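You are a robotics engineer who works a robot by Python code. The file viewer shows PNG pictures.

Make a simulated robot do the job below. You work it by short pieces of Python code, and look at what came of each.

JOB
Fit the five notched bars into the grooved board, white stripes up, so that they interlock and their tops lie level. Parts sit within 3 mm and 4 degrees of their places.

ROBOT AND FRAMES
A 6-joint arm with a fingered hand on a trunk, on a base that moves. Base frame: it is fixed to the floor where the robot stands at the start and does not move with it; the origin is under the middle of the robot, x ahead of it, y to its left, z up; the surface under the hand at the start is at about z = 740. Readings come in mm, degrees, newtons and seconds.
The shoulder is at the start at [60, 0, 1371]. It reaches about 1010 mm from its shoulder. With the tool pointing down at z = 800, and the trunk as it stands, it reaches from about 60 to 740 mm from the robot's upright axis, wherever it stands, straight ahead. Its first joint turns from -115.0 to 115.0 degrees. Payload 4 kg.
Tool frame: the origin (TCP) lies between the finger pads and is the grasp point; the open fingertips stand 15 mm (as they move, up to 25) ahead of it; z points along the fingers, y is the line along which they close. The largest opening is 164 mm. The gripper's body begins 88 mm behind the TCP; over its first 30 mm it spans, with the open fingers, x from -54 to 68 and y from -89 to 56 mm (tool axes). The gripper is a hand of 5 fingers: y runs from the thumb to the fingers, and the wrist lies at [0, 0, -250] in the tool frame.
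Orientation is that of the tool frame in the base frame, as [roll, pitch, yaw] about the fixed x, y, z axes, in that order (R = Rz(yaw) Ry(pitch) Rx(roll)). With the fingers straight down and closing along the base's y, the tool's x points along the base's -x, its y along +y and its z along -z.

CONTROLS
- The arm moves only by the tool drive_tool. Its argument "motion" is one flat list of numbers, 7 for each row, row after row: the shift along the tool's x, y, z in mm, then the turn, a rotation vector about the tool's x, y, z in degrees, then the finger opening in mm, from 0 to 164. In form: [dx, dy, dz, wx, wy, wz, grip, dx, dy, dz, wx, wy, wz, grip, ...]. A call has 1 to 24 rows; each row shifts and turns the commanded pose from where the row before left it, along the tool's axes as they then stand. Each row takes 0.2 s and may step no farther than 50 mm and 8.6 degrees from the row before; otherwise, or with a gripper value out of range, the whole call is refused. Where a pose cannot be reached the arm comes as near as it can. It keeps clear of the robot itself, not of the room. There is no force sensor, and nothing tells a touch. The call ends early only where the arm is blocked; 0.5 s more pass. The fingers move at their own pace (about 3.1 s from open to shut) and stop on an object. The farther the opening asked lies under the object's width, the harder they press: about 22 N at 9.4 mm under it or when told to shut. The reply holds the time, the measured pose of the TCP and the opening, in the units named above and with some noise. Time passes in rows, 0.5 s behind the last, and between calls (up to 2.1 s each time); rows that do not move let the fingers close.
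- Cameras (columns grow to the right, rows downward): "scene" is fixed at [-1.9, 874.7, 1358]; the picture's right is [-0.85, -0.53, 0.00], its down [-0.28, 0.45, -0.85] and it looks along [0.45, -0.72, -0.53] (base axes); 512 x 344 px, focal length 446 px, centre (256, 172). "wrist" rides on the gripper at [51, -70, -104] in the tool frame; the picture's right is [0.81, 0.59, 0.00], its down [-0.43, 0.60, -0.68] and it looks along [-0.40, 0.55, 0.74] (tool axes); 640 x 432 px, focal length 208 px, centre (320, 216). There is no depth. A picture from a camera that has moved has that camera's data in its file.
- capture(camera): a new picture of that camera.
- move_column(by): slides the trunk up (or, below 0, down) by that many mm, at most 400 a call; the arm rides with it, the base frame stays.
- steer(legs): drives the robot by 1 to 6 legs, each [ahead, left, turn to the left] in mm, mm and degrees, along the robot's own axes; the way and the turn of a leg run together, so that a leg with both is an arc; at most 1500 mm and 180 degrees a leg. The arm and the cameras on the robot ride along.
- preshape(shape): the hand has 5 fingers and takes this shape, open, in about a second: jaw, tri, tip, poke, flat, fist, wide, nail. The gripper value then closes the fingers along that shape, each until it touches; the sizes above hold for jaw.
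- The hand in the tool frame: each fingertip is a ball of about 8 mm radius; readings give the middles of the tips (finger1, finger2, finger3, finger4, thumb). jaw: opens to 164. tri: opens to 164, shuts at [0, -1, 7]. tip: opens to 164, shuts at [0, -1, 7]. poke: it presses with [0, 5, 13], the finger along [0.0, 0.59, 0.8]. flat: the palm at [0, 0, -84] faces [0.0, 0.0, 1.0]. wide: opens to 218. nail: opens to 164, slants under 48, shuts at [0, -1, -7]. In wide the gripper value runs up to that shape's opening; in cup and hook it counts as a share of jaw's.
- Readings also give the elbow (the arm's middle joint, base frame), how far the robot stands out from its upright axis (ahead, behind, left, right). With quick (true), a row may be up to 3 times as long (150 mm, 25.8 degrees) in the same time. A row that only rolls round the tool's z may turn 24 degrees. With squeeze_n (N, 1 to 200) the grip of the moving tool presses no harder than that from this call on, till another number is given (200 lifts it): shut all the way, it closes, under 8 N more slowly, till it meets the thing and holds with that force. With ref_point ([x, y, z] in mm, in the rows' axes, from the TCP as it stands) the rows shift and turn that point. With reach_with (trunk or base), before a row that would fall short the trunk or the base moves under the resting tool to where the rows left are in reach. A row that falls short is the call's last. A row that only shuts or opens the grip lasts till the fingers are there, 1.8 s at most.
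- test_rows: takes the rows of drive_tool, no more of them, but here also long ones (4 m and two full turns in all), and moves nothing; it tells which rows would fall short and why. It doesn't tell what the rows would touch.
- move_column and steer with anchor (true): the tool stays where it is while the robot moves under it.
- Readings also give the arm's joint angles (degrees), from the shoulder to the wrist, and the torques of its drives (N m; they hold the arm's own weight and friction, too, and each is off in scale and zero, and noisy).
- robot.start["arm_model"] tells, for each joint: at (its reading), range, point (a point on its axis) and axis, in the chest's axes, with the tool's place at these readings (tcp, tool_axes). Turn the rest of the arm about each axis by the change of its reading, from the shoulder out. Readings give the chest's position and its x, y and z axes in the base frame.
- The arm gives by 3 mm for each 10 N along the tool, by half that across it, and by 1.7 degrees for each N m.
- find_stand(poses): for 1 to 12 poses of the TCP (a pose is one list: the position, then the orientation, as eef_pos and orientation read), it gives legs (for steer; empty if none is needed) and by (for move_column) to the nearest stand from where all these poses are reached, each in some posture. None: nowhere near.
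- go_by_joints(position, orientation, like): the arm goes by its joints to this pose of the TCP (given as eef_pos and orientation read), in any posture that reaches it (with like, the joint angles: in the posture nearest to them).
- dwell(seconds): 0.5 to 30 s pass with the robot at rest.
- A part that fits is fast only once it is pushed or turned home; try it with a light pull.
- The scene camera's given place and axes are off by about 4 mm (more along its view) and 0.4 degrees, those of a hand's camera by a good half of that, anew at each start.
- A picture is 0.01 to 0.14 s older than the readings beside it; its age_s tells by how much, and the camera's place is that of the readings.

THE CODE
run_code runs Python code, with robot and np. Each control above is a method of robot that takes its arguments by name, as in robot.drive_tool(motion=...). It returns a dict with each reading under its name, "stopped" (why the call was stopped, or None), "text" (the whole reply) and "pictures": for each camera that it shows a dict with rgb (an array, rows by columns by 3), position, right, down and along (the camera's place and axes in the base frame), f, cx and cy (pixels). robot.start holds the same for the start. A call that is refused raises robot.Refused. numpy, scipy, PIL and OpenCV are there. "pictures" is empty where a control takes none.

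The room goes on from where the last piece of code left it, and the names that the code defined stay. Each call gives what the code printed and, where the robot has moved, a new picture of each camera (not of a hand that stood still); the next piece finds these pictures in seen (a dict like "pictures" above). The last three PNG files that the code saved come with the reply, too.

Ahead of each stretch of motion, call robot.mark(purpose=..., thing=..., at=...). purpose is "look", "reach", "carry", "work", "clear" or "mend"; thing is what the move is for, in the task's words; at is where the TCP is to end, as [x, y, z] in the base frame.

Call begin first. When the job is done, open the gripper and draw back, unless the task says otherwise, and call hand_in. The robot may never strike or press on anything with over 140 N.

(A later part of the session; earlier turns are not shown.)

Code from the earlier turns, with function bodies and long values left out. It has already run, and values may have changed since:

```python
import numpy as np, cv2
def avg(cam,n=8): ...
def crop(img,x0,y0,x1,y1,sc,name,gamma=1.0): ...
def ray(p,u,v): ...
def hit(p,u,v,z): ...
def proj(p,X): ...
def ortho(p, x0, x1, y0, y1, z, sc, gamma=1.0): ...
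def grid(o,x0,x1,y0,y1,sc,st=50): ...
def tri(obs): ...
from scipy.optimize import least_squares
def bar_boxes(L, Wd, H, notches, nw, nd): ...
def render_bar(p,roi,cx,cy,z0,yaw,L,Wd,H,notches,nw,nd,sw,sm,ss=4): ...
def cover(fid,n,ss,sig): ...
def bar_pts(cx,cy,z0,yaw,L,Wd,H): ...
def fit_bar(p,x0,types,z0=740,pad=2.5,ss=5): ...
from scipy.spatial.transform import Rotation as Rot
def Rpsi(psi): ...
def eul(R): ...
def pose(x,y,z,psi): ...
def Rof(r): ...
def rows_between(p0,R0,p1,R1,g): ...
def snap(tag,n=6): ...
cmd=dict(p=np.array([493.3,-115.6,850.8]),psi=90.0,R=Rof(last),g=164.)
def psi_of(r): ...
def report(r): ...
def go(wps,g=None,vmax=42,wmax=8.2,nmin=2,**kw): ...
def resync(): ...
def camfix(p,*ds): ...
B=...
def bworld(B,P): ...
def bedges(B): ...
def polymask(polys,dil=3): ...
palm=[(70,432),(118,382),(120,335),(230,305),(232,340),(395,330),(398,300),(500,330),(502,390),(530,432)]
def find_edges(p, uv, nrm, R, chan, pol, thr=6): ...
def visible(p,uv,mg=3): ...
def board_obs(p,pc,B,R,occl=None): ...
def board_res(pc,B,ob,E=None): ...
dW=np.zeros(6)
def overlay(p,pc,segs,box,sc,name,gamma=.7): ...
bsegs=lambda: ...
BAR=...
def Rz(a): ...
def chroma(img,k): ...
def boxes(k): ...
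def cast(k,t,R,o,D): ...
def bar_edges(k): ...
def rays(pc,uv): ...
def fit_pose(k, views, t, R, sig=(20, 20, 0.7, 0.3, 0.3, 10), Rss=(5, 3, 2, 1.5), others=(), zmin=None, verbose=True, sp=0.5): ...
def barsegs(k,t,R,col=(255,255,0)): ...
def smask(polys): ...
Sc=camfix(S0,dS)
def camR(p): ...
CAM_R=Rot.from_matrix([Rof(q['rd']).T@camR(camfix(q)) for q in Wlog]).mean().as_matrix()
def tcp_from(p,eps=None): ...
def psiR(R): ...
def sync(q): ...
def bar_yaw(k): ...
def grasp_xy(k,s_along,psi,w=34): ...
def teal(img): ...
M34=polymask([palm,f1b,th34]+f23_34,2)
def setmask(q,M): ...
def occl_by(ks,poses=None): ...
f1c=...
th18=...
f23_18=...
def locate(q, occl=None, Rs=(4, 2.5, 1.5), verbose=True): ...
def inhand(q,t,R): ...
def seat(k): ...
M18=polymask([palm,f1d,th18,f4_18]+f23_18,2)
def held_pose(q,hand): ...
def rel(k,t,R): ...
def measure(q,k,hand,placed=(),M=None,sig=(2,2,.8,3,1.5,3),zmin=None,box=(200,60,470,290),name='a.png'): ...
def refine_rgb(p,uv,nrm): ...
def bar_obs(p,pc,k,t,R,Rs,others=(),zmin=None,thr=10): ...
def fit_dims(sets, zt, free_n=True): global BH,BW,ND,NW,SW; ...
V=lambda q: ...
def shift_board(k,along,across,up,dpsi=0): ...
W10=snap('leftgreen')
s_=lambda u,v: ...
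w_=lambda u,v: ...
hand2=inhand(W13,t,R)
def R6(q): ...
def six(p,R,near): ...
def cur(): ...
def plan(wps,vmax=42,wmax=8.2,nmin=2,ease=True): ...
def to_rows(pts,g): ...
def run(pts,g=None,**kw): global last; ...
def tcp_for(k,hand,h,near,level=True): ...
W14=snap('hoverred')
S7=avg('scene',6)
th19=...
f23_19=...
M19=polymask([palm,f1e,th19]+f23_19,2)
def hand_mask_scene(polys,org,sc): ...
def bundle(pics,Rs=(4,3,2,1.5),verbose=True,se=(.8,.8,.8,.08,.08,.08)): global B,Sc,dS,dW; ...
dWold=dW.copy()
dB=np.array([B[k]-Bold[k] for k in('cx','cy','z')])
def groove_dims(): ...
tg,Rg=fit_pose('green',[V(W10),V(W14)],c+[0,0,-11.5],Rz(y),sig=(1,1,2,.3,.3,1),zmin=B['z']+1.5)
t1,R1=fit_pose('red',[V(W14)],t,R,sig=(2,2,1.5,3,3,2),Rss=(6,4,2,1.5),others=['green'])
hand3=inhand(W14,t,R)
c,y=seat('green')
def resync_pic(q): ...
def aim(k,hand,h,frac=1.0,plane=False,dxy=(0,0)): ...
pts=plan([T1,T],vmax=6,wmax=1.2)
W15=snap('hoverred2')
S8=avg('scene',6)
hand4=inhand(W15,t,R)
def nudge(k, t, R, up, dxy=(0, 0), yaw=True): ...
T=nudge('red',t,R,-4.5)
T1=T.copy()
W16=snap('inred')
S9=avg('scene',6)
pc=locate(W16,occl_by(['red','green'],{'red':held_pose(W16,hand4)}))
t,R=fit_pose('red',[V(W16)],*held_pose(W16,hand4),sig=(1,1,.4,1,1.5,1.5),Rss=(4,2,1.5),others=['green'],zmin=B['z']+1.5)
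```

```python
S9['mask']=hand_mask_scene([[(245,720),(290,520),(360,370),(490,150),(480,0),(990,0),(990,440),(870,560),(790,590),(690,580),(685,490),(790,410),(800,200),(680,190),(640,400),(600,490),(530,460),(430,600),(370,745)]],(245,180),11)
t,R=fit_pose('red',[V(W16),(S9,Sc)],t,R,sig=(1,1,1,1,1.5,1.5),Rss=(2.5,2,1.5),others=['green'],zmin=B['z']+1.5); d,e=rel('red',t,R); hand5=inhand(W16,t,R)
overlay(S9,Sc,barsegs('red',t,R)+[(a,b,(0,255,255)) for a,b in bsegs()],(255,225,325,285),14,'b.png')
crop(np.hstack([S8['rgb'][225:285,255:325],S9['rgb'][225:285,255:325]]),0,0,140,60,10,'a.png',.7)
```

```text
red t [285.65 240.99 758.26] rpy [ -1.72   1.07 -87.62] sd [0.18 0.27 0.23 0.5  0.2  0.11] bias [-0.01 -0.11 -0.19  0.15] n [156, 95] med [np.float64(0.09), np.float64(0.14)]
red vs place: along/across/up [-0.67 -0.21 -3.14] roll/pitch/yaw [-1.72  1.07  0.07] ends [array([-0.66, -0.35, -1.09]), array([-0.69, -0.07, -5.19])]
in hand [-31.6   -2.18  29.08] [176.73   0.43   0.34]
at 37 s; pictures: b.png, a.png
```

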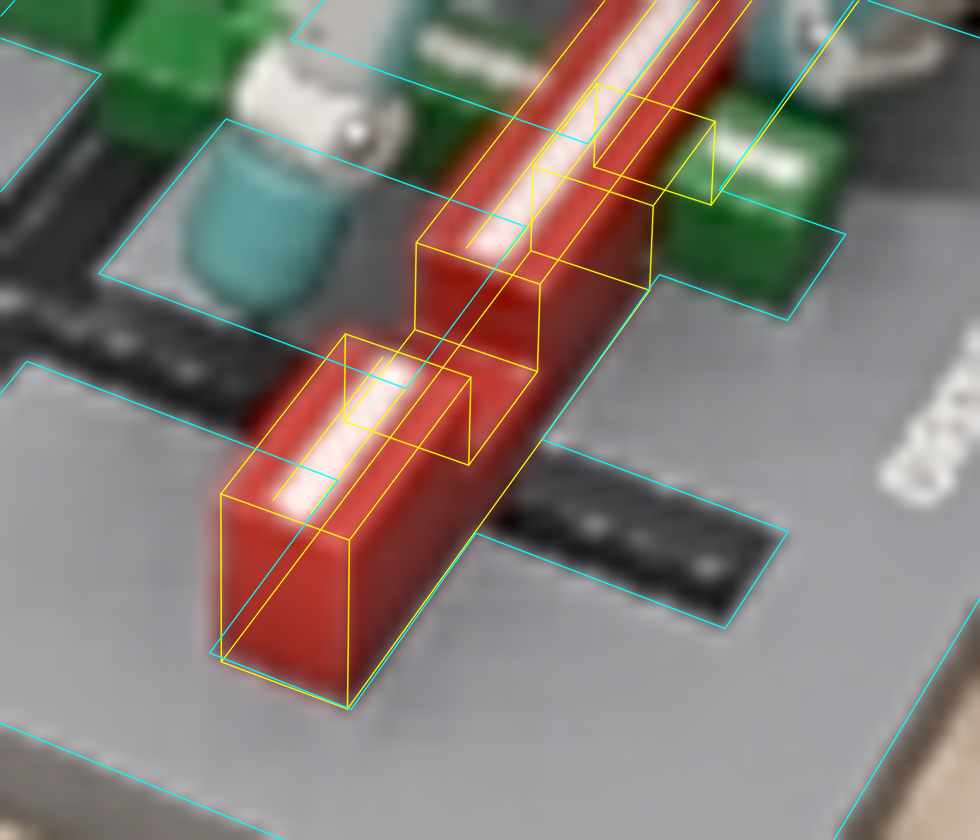

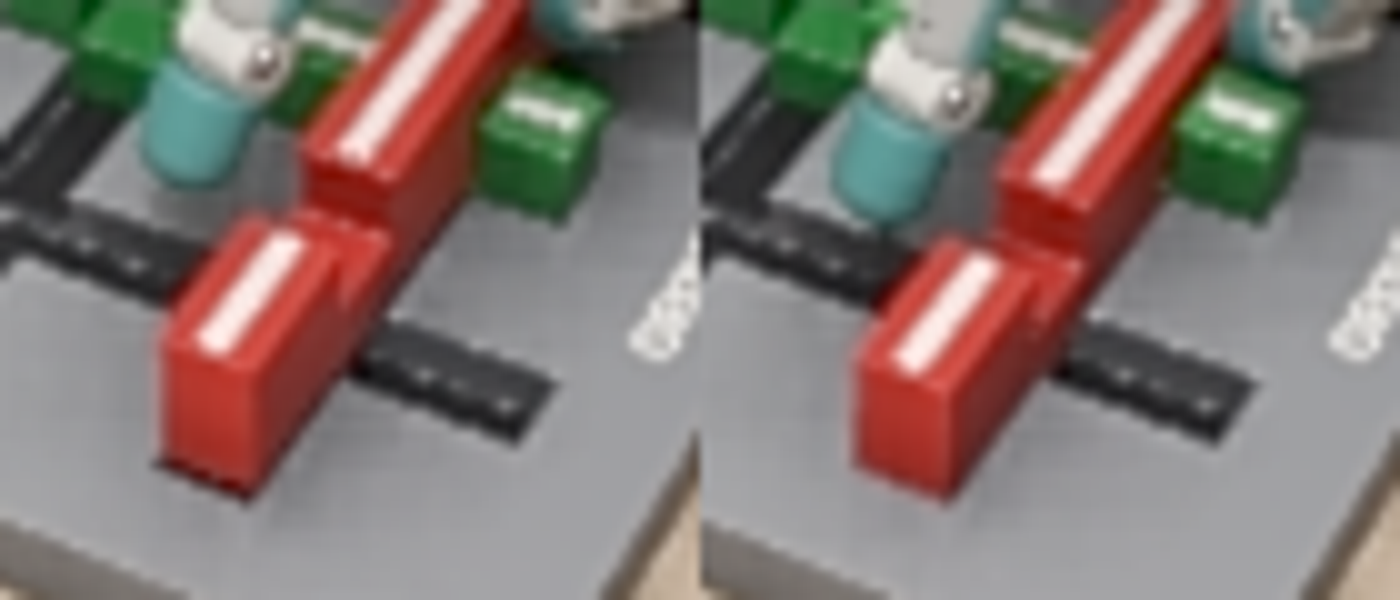

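```python
T=nudge('red',t,R,d[2]-.5,dxy=(.5,-.2),yaw=False)
r=go([T],vmax=1)
W17=snap('inred2'); S10=avg('scene',6); setmask(W17,M19); W17['eps']=np.zeros(6); S10['mask']=S9['mask']
pc=locate(W17,occl_by(['red','green'],{'red':held_pose(W17,hand5)}))
t,R=fit_pose('red',[V(W17),(S10,Sc)],*held_pose(W17,hand5),sig=(1,1,1,1,2,1.5),Rss=(4,2.5,2,1.5),others=['green'],zmin=B['z']+1.5); d,e=rel('red',t,R); hand6=inhand(W17,t,R); print(cur().round(2)); resync_pic(W17)
crop(np.hstack([S9['rgb'][225:285,255:325],S10['rgb'][225:285,255:325]]),0,0,140,60,10,'a.png',.7)
```

```text
nudge [ 0.06 -1.17 -0.5   0.    0.    0.  ]
t 37.8 stopped None pos [283.1, 206.5, 784.5] err [-1.2 -0.9 -1.4] psi 182.66 z axis(deg) [1.54 1.37] w 18.6
  tips [[95.7, -30.5, 3.2], [9.7, 12.1, 5.8], [-9.1, 10.6, 6.1], [-95.3, -30.3, 3.1], [0.8, -17.8, 7.2]] q [-42.7, 35.4, 0.0, 142.0, 6.5, 0.5, -146.5] tau [0.3, -12.76, 0.45, -3.31, 0.19, -0.35, -0.05]
locate inred2 n 300 med 0.14 eps [-0.05 -0.17 -1.01 -0.07 -0.04 -0.07] sd [0.11 0.16 0.1  0.05 0.04 0.03]
red t [286.   240.1  756.19] rpy [ -1.84   0.15 -87.61] sd [0.2  0.3  0.24 0.53 0.21 0.12] bias [-0.08 -0.09 -0.15  0.15] n [149, 91] med [np.float64(0.09), np.float64(0.12)]
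red vs place: along/across/up [ 0.23  0.11 -5.2 ] roll/pitch/yaw [-1.84  0.15  0.08] ends [array([ 0.23, -0.05, -4.92]), array([ 0.23,  0.27, -5.49])]
in hand [-31.44  -2.    29.58] [176.59   1.27   0.38]
[284.28 207.37 785.93 182.8    1.82  -1.44]
seen pose [284.76 207.85 784.93 182.78   1.57  -1.41] commanded [284.76 207.85 784.93 182.8    1.82  -1.44]
at 38 s; pictures: scene, wrist, a.png
```

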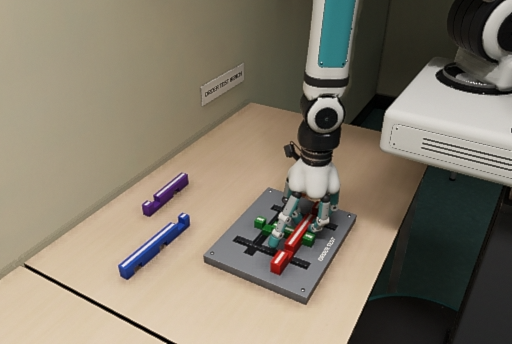

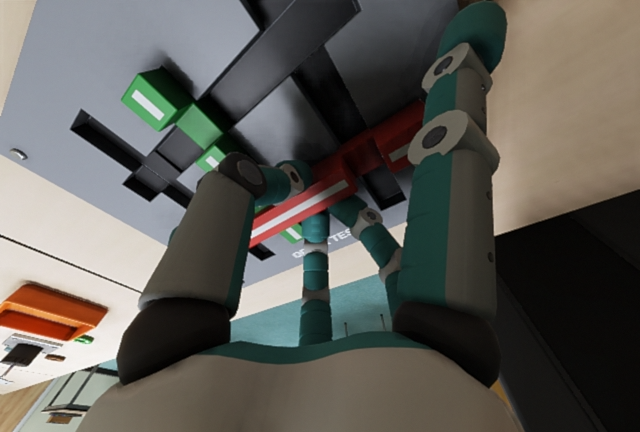

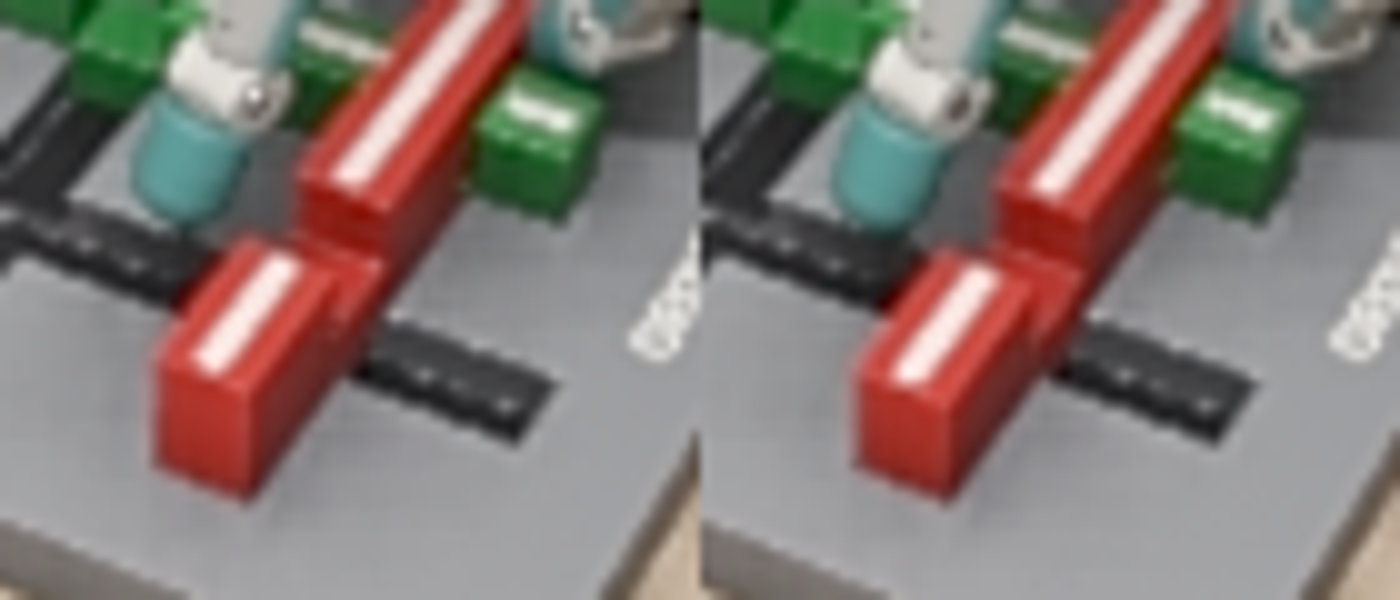

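```python
T=nudge('red',t,R,-11.0,dxy=(.2,0),yaw=False)
r=go([T],vmax=3.5)
W18=snap('seatred'); S11=avg('scene',6); setmask(W18,M19); W18['eps']=np.zeros(6)
S11['mask']=np.roll(S9['mask'],2,0)|S9['mask']
pc=locate(W18,occl_by(['red','green'],{'red':held_pose(W18,hand6)}))
t,R=fit_pose('red',[V(W18),(S11,Sc)],*held_pose(W18,hand6),sig=(1,1,1,1,2,1.5),Rss=(4,2.5,2,1.5),others=['green'],zmin=B['z']+1.5); d,e=rel('red',t,R); hand7=inhand(W18,t,R); print(cur().round(2)); resync_pic(W18)
crop(np.hstack([S10['rgb'][205:285,245:325],S11['rgb'][205:285,245:325]]),0,0,160,80,9,'a.png',.7)
```

```text
nudge [-0.11  0.02 -5.8   0.    0.    0.  ]
t 38.6 stopped None pos [283.0, 206.4, 779.5] err [-1.7 -1.5  0.4] psi 182.75 z axis(deg) [1.83 1.49] w 18.6
  tips [[95.7, -30.5, 3.2], [9.7, 12.1, 5.8], [-9.1, 10.6, 6.1], [-95.3, -30.3, 3.1], [0.8, -17.8, 7.2]] q [-42.7, 36.5, 0.0, 141.8, 6.1, -0.8, -146.2] tau [1.13, -12.47, 0.18, -3.06, 0.01, -0.57, 0.02]
locate seatred n 299 med 0.15 eps [-0.81 -0.45  0.18 -0.05  0.01 -0.22] sd [0.1  0.16 0.09 0.05 0.04 0.03]
red t [285.98 240.   750.72] rpy [-1.530e+00  6.000e-02 -8.762e+01] sd [0.2  0.3  0.25 0.52 0.22 0.12] bias [-0.21 -0.08 -0.2   0.16] n [152, 87] med [np.float64(0.09), np.float64(0.13)]
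red vs place: along/across/up [  0.32   0.08 -10.68] roll/pitch/yaw [-1.53  0.06  0.07] ends [array([  0.32,  -0.06, -10.56]), array([  0.32,   0.22, -10.8 ])]
in hand [-31.48  -1.89  29.66] [176.56   1.44   0.42]
[284.65 207.87 779.13 182.8    1.82  -1.44]
seen pose [284.7  207.67 779.47 182.82   1.91  -1.49] commanded [284.7  207.67 779.47 182.8    1.82  -1.44]
at 39 s; pictures: scene, wrist, a.png
```

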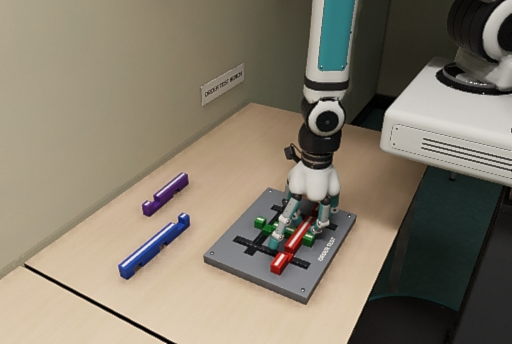

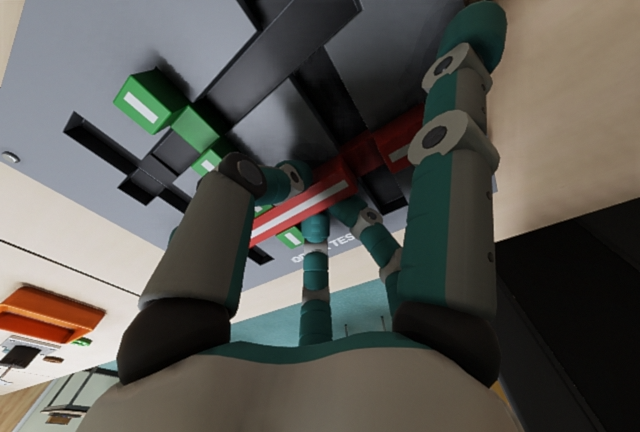

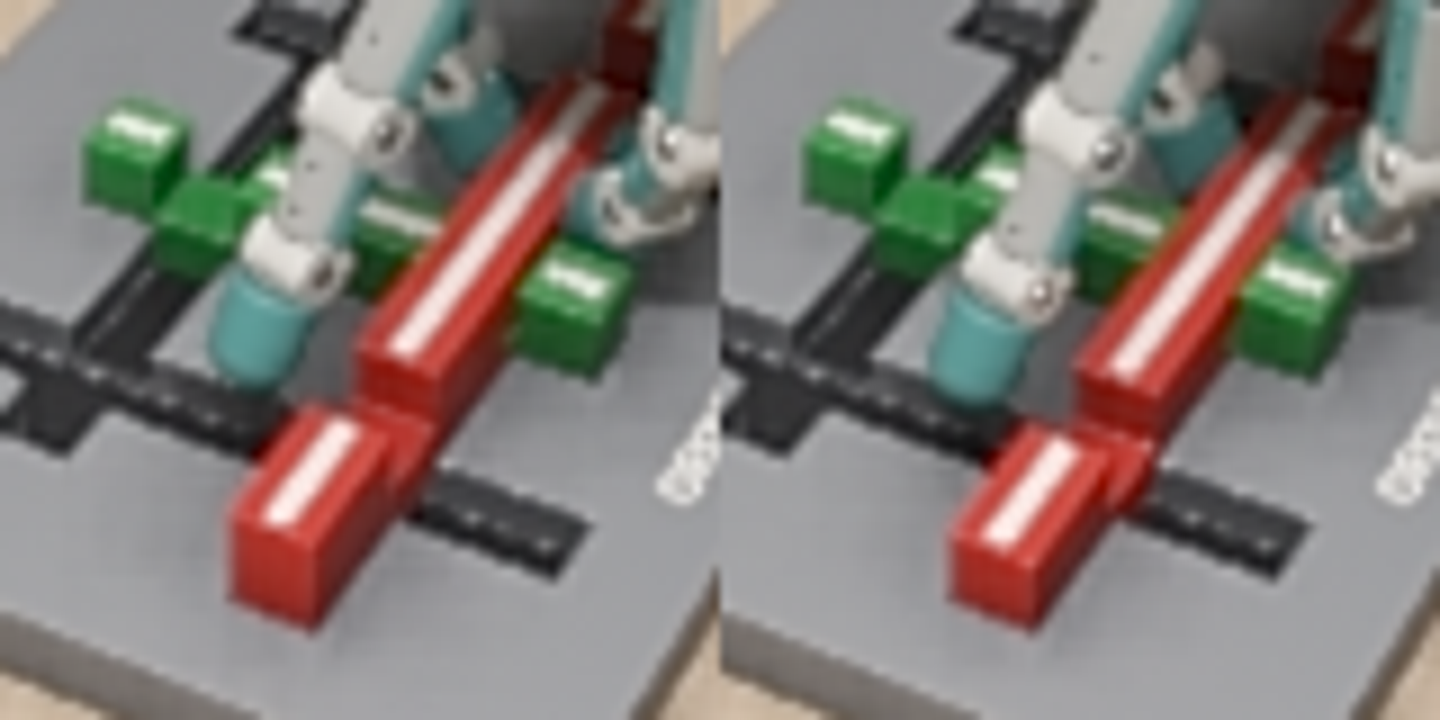

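```python
BAR['red'].update(t=t,R=R)
for k_ in('purple','blue','orange'): BAR[k_]['t']=BAR[k_]['t']+dB
c0=cur()
robot.mark(purpose='clear',thing='red notched bar',at=[float(c0[0]),float(c0[1]),812])
up=c0.copy(); up[2]=812; up[0]+=1.5; up[1]+=1
pts=plan([up],vmax=16,nmin=3)
r=run(np.vstack([c0,pts]),g=[28]+[28]*(len(pts)-1)+[34])
W19=snap('leftred')
psi=bar_yaw('purple')+90; gp=grasp_xy('purple',11,psi)
robot.mark(purpose='reach',thing='purple notched bar',at=[float(gp[0]),float(gp[1]),772])
r=go([(350,218,826,183,0.6,-.5),(570,256,822,184,0,0),(*gp,798,psi,0,0)],g=34,vmax=42)
W20=snap('abovepurple'); S12=avg('scene',6); setmask(W20,M34|M18); W20['eps']=np.zeros(6); pc=V(W20)[1]
t,R=fit_pose('purple',[(W20,pc)],BAR['purple']['t'],BAR['purple']['R'],sig=(4,4,1,.2,.2,2),Rss=(8,5,3,2,1.5))
overlay(W20,pc,barsegs('purple',t,R),(200,60,470,290),5,'a.png')
crop(S12['rgb'],195,180,365,310,7,'b.png',.8)
```

```text
t 40.9 stopped None pos [284.6, 208.5, 811.8] err [-1.6 -0.2 -0.2] psi 182.65 z axis(deg) [1.93 1.49] w 34.2
  tips [[108.5, -34.6, -6.4], [15.1, 20.4, 6.1], [-15.5, 20.1, 6.0], [-109.7, -35.0, -8.4], [0.8, -24.7, 7.1]] q [-42.8, 29.8, 0.0, 143.7, -1.2, 3.9, -138.7] tau [0.41, -10.82, 0.26, -3.98, 0.19, -0.18, -0.09]
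t 43.7 stopped None pos [626.1, 265.4, 798.8] err [-1.5  0.6  0.8] psi 184.1 z axis(deg) [-0.12  0.29] w 34.3
  tips [[108.0, -35.5, -5.5], [15.1, 20.4, 6.1], [-15.5, 20.1, 6.0], [-111.0, -35.8, -9.2], [0.8, -24.7, 7.1]] q [-24.9, 58.6, 0.0, 79.1, 0.3, 42.1, -159.4] tau [-0.02, -21.35, 0.13, -10.98, 0.02, -0.23, -0.03]
purple t [630.57 254.45 742.34] rpy [-2.000e-02 -2.000e-02  9.391e+01] sd [0.39 0.35 0.64 0.2  0.2  0.15] bias [ 0.19 -0.1 ] n [133] med [np.float64(0.05)]
at 44 s; pictures: scene, wrist, a.png, b.png
```

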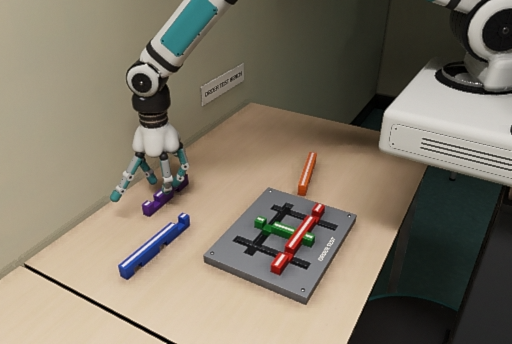

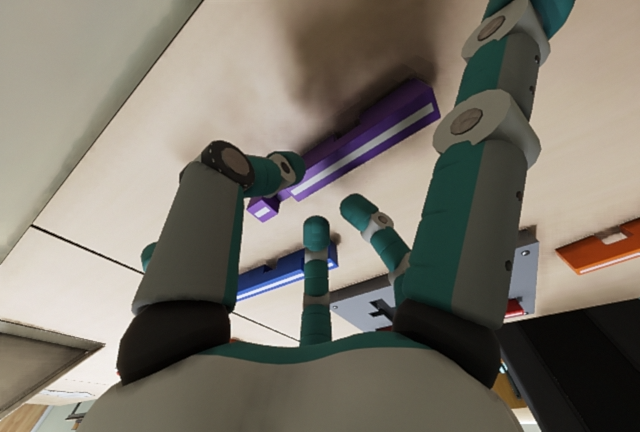

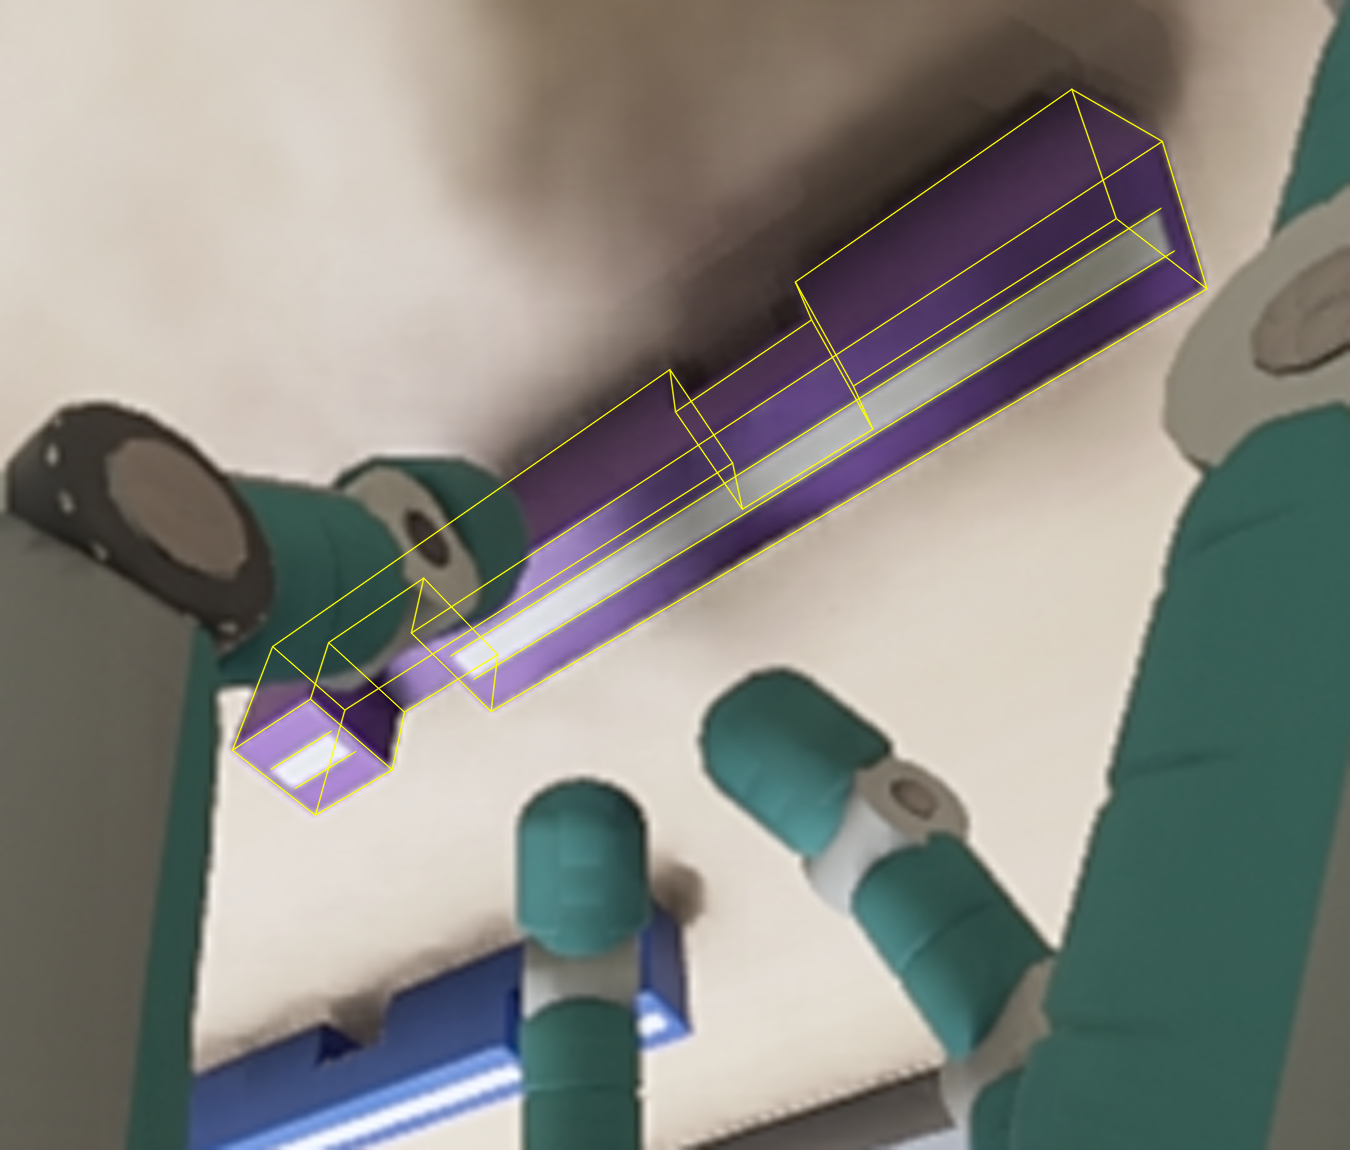

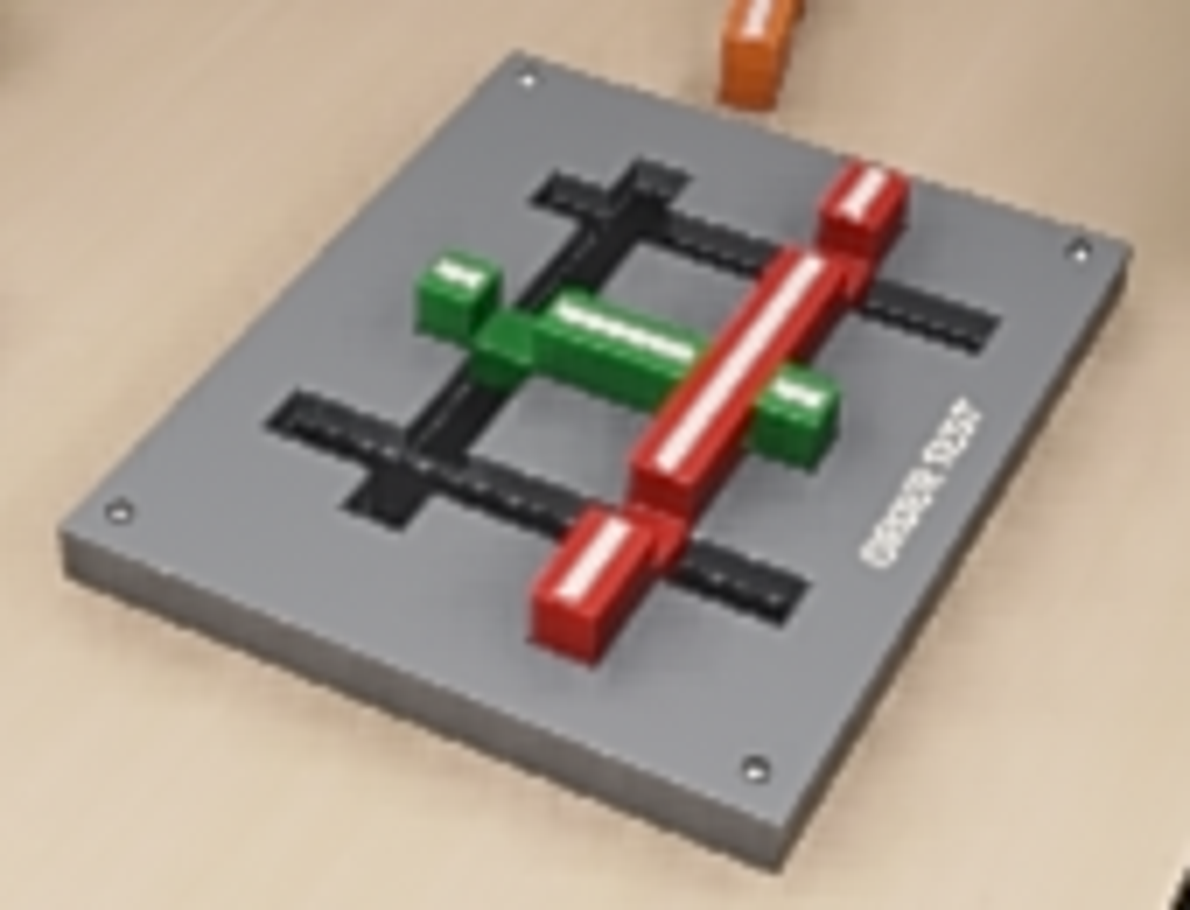

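```python
BAR['purple'].update(t=t,R=R)
S12['mask']=np.zeros((344,512),bool); setmask(W19,M34|M19); W19['eps']=np.zeros(6); locate(W19,occl_by(['red','green']))
for k_,o_ in(('red','green'),('green','red')):
    c,y=seat(k_); a_,b_=fit_pose(k_,[(S12,Sc),V(W19)],c+[0,0,-11.5],Rz(y),sig=(1,1,2,.3,.3,1),Rss=(2.5,2,1.5),others=[o_],zmin=B['z']+1.5); rel(k_,a_,b_); BAR[k_].update(t=a_,R=b_)
def grasp_xy(k,s_along,psi):
    b=BAR[k]; P=b['t']+b['R']@[s_along,0,0]; return P[:2]+Rpsi(psi)[:2,1]*2.2
cmd['p']=tcp_from(W20)[0]; print(cmd['p'])
psi=bar_yaw('purple')+90; gp=grasp_xy('purple',11,psi); zt=BAR['purple']['t'][2]
pts=plan([(gp[0],gp[1],790,psi,0,0),(*gp,zt+29.3,psi,0,0)],vmax=12,nmin=3)
r=run(np.vstack([pts,pts[-1:],pts[-1:]]),g=[34]*(len(pts)+1)+[0])
W21=snap('grippurple'); setmask(W21,M19|polymask([f1c],2)); W21['eps']=np.zeros(6); pc=V(W21)[1]
t,R=fit_pose('purple',[(W21,pc)],BAR['purple']['t'],BAR['purple']['R'],sig=(3,3,1,3,.5,2)); hand=inhand(W21,t,R)
overlay(W21,pc,barsegs('purple',t,R),(200,60,470,290),5,'a.png')
```

```text
locate leftred n 285 med 0.11 eps [-0.33  1.8   0.04 -0.09 -0.07 -0.04] sd [0.14 0.2  0.12 0.06 0.04 0.04]
red t [286.39 239.68 750.54] rpy [-1.000e-02 -3.000e-02 -8.753e+01] sd [0.16 0.18 0.29 0.27 0.17 0.1 ] bias [-0.11  0.19 -0.25 -0.07] n [101, 141] med [np.float64(0.13), np.float64(0.07)]
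red vs place: along/across/up [  0.66   0.48 -10.85] roll/pitch/yaw [-0.01 -0.03  0.16] ends [array([  0.66,   0.17, -10.92]), array([  0.66,   0.78, -10.79])]
green t [321.43 243.65 750.42] rpy [-0.19  0.06  2.07] sd [0.11 0.19 0.23 0.27 0.21 0.16] bias [-0.08  0.13 -0.17 -0.05] n [69, 129] med [np.float64(0.16), np.float64(0.12)]
green vs place: along/across/up [  0.66  -0.29 -10.98] roll/pitch/yaw [-0.19  0.06 -0.24] ends [array([  0.66,  -0.02, -10.91]), array([  0.66,  -0.55, -11.04])]
[627.96539357 265.49322459 798.30753789]
t 47.0 stopped None pos [625.8, 263.6, 772.2] err [-1.8 -1.7  0.6] psi 183.9 z axis(deg) [0.09 0.11] w 19.7
  tips [[96.5, -30.8, 1.4], [7.9, 12.5, 4.9], [-7.2, 12.4, 4.3], [-91.8, -30.5, 4.0], [-0.4, -16.2, 6.1]] q [-24.9, 61.8, 0.0, 77.3, 0.3, 40.8, -159.3] tau [0.08, -21.32, 0.13, -11.28, 0.08, -0.08, -0.05]
purple t [628.98 256.16 742.88] rpy [ 1.18 -0.4  94.16] sd [0.7  0.81 0.84 1.07 0.44 0.31] bias [ 0.11 -0.08] n [128] med [np.float64(0.05)]
in hand [ 8.76 -0.38 29.68] [-178.94    0.23  179.76]
at 47 s; pictures: scene, wrist, a.png
```

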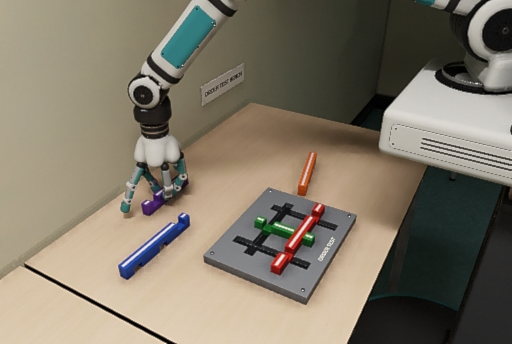

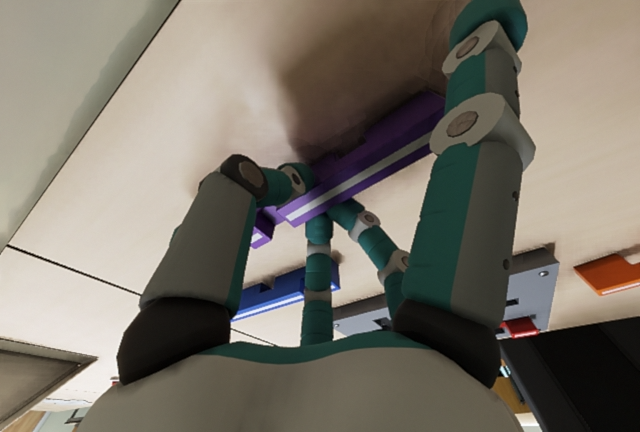

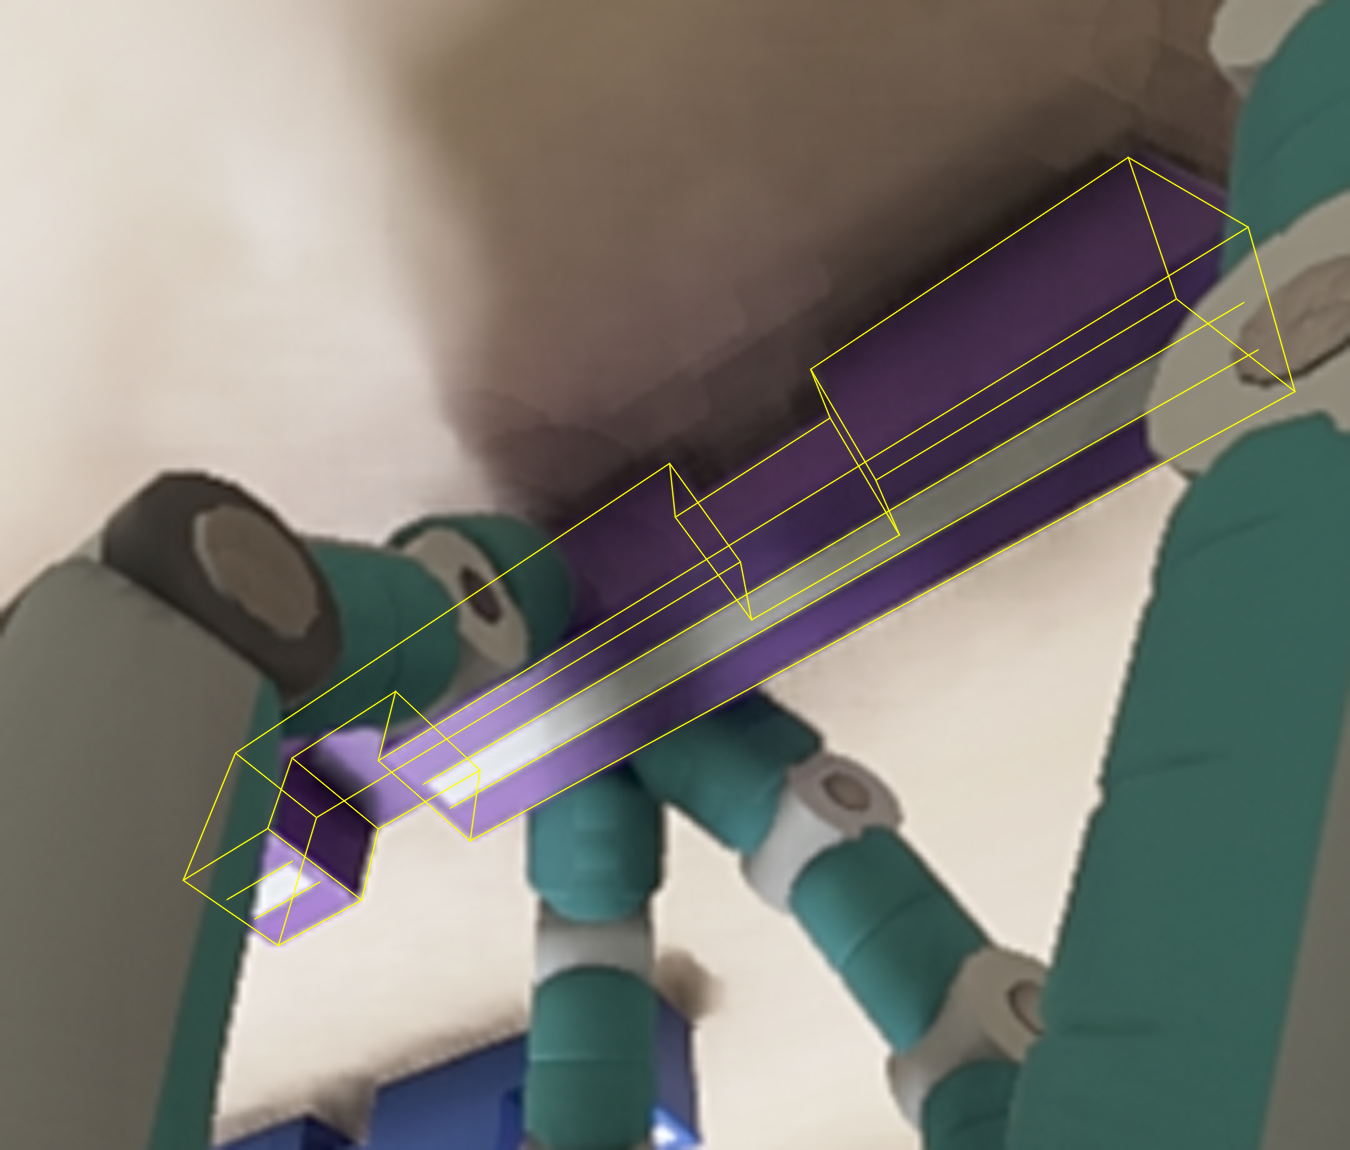

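```python
SEAT=-10.9
hand=(np.array([10.3,-1.3,28.8]),hand[1])
c,y=seat('purple'); T=np.r_[c+[0,0,24]-Rpsi(y+90)@hand[0],y+90,0,0]; print(T)
robot.mark(purpose='carry',thing='purple notched bar',at=[float(T[0]),float(T[1]),float(T[2]-35)])
c0=cur()
pts=plan([(c0[0]-1,c0[1],792,c0[3],0,0),(c0[0]-25,c0[1]-6,826,c0[3]-6,0,0),(470,215,836,137,0,0),(T[0]+22,T[1]+4,826,T[3]+5,0,0),T],vmax=30,wmax=8.2); print(len(pts))
r=run(pts)
W22=snap('hoverpurple'); S13=avg('scene',6)
crop(W22['rgb'],0,0,640,432,2,'a.png',.7); crop(S13['rgb'],230,160,350,260,10,'b.png',.8)
```

```text
[322.96859714 173.2106873  814.19785352  92.30462991   0.
   0.        ]
15
t 50.7 stopped None pos [320.0, 171.1, 814.6] err [-3.  -2.1  0.4] psi 92.5 z axis(deg) [-0.1 -0.1] w 19.3
  tips [[88.4, -28.8, 5.0], [9.6, 12.1, 5.5], [-7.6, 12.0, 5.0], [-89.8, -28.7, 5.0], [-0.7, -16.9, 6.2]] q [-33.3, 29.9, 0.0, 141.3, 0.5, 8.7, -59.6] tau [0.57, -11.48, 0.43, -3.68, 0.11, -0.07, -0.06]
at 51 s; pictures: scene, wrist, a.png, b.png
```

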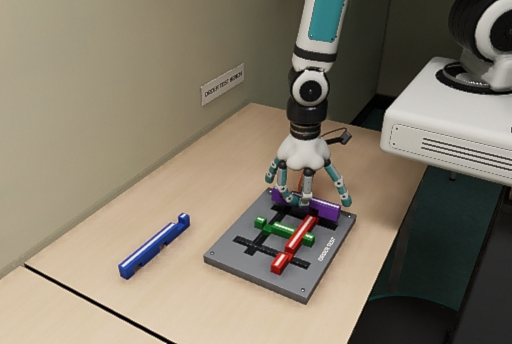

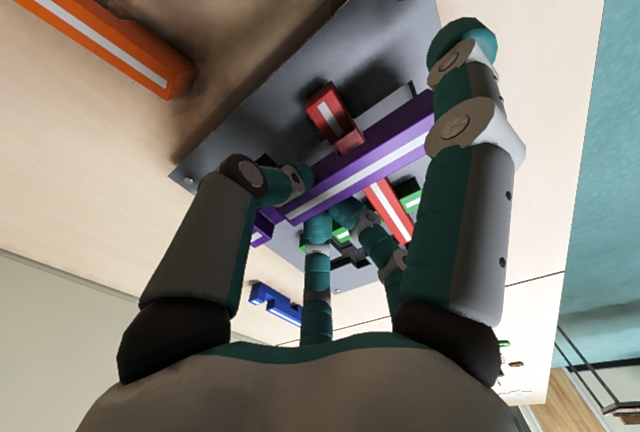

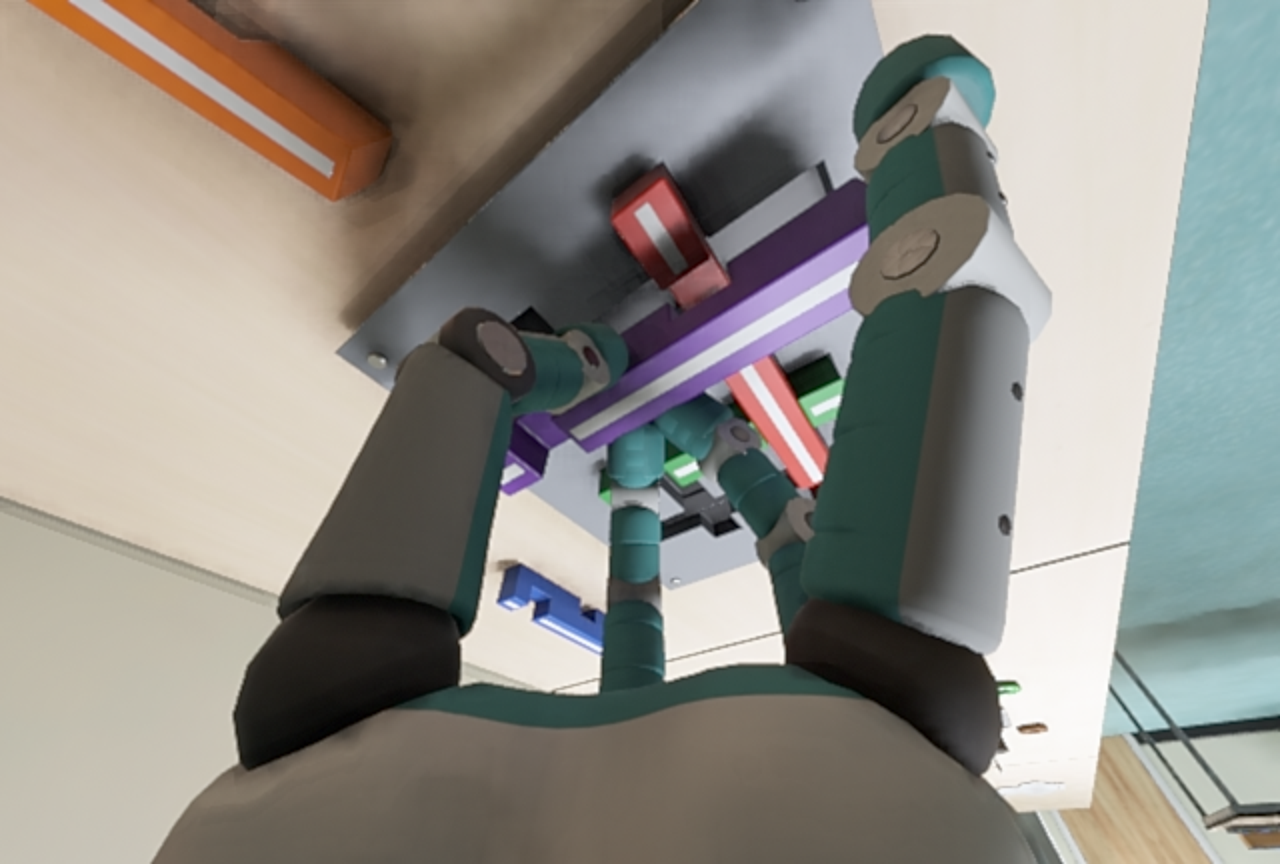

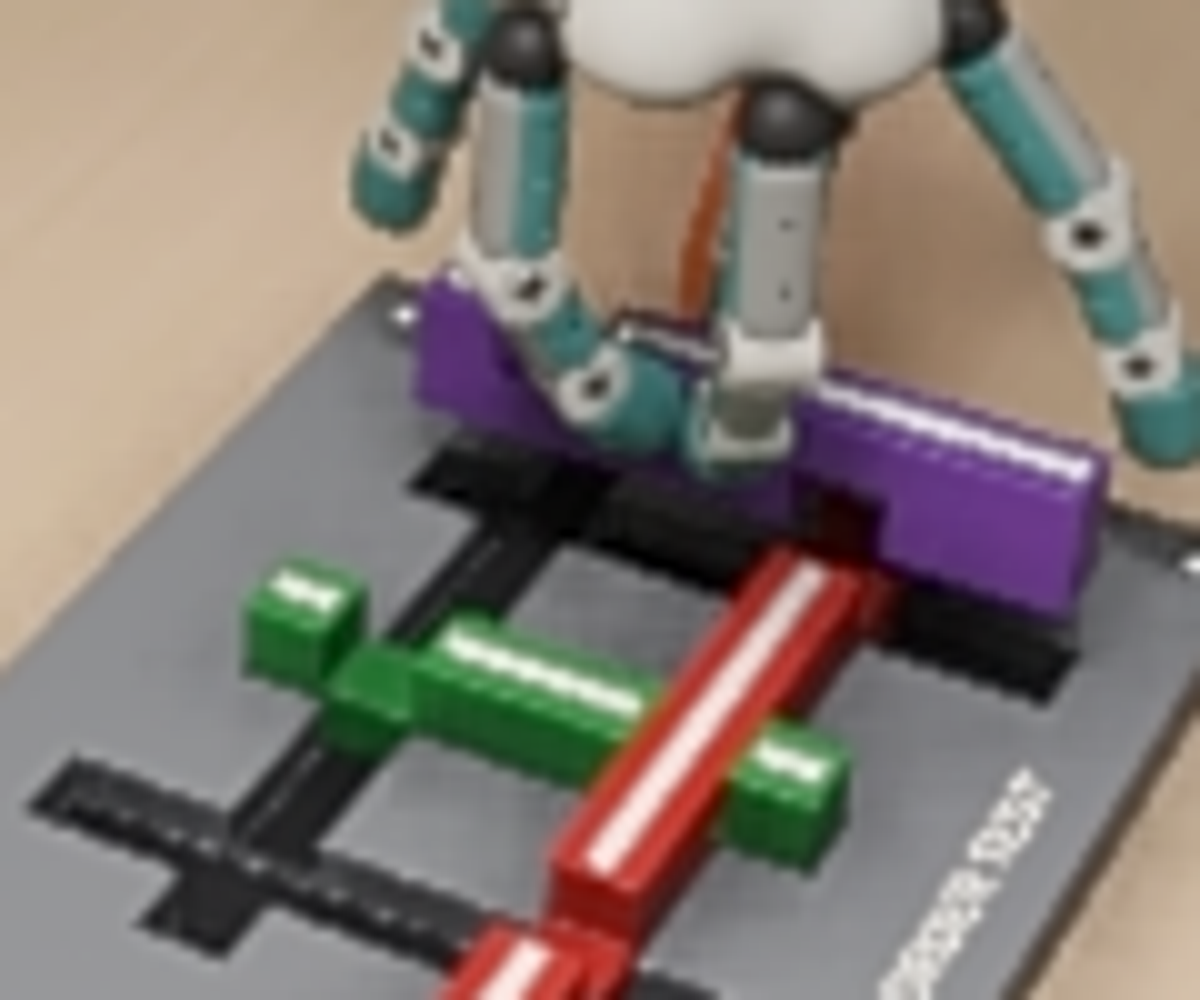

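```python
def locate2(q,placed,held=None,Rs=(4,2.5,1.5),verbose=True):
    poses={held[0]:(held[1],held[2])} if held else None
    occl=occl_by(list(placed)+([held[0]] if held else []),poses); oh=occl_by([held[0]],poses) if held else None
    q['occl']=occl; e=np.zeros(6)
    for R_ in Rs:
        pc=camfix(q,dW,e); ob=board_obs(q,pc,B,R_,occl); bo=[]
        for k in placed:
            o=bar_obs(q,pc,k,BAR[k]['t'],BAR[k]['R'],R_,[j for j in placed if j!=k],B['z']+1.5)
            if len(o):
                Pw=BAR[k]['t']+o[:,:3]@BAR[k]['R'].T; m=~oh(pc,Pw) if oh else np.ones(len(o),bool); bo.append(np.c_[Pw,o[:,3:7]][m])
        bo=np.vstack(bo) if bo else np.zeros((0,7))
        def rr(e):
            pc=camfix(q,dW,e); return board_res(pc,B,ob),((proj(pc,bo[:,:3])-bo[:,3:5])*bo[:,5:7]).sum(1)
        def res(e):
            a,b=rr(e); r=np.r_[a/.35,b/.5]; r=np.sign(r)*np.sqrt(np.log1p(r*r))*.7
            return np.r_[r,e/[.8,.8,.8,.08,.08,.1]]
        so=least_squares(res,e); e=so.x
    q['eps']=e
    if verbose: print('locate',q['tag'],[(len(r),np.median(abs(r)).round(2)) for r in rr(e) if len(r)],'eps',e.round(2),'sd',np.sqrt(np.diag(np.linalg.inv(so.jac.T@so.jac))).round(2))
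    return camfix(q,dW,e)
f1f=[(391,305),(402,275),(410,215),(430,160),(423,140),(435,112),(433,90),(424,65),(430,40),(450,18),(480,16),(498,35),(498,65),(502,105),(528,148),(524,165),(514,215),(503,332)]
M20=polymask([palm,f1f,th19,th18]+f23_19+f23_18,2)
PL=['green','red']
setmask(W22,M20); W22['eps']=np.zeros(6)
pc=locate2(W22,PL,('purple',*held_pose(W22,hand)))
S13['mask']=hand_mask_scene([[(450,230),(480,0),(1200,0),(1200,480),(1105,460),(1040,240),(930,100),(850,140),(835,370),(810,380),(800,470),(700,490),(680,460),(600,460),(530,390),(480,310)]],(230,160),10)
t,R=fit_pose('purple',[V(W22)],*held_pose(W22,hand),sig=(2,2,1,3,3,2),Rss=(6,4,2,1.5)); rel('purple',t,R); inhand(W22,t,R)
t,R=fit_pose('purple',[V(W22),(S13,Sc)],t,R,sig=(2,2,1.5,3,3,2),Rss=(2.5,2,1.5),others=PL); rel('purple',t,R); hand2=inhand(W22,t,R)
overlay(W22,pc,barsegs('purple',t,R)+[(a,b,(0,255,255)) for a,b in bsegs()]+barsegs('red',BAR['red']['t'],BAR['red']['R'],(0,255,0)),(160,30,460,300),4,'a.png')
overlay(S13,Sc,barsegs('purple',t,R),(260,175,350,235),12,'b.png')
```

```text
locate hoverpurple [(66, np.float64(0.14)), (172, np.float64(0.12))] eps [-0.34  0.75  0.44 -0.04  0.01  0.02] sd [0.21 0.23 0.17 0.06 0.06 0.06]
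purple t [310.7  170.95 785.88] rpy [ 1.15 -0.56  2.41] sd [0.65 0.5  0.78 0.65 0.86 0.55] bias [ 0.06 -0.15] n [144] med [np.float64(0.09)]
purple vs place: along/across/up [-2.05 -0.46 24.48] roll/pitch/yaw [ 1.15 -0.56  0.11] ends [array([-2.04, -0.61, 23.75]), array([-2.05, -0.32, 25.22])]
in hand [10.01 -1.82 28.84] [-178.84    0.63 -179.94]
purple t [311.13 171.12 785.58] rpy [ 1.04 -0.34  2.57] sd [0.3  0.25 0.24 0.51 0.27 0.18] bias [ 0.04 -0.14 -0.12  0.09] n [145, 67] med [np.float64(0.08), np.float64(0.14)]
purple vs place: along/across/up [-1.62 -0.31 24.19] roll/pitch/yaw [ 1.04 -0.34  0.26] ends [array([-1.61, -0.66, 23.74]), array([-1.62,  0.03, 24.63])]
in hand [ 9.58 -1.67 29.14] [-178.95    0.41  179.9 ]
at 51 s; pictures: a.png, b.png
```

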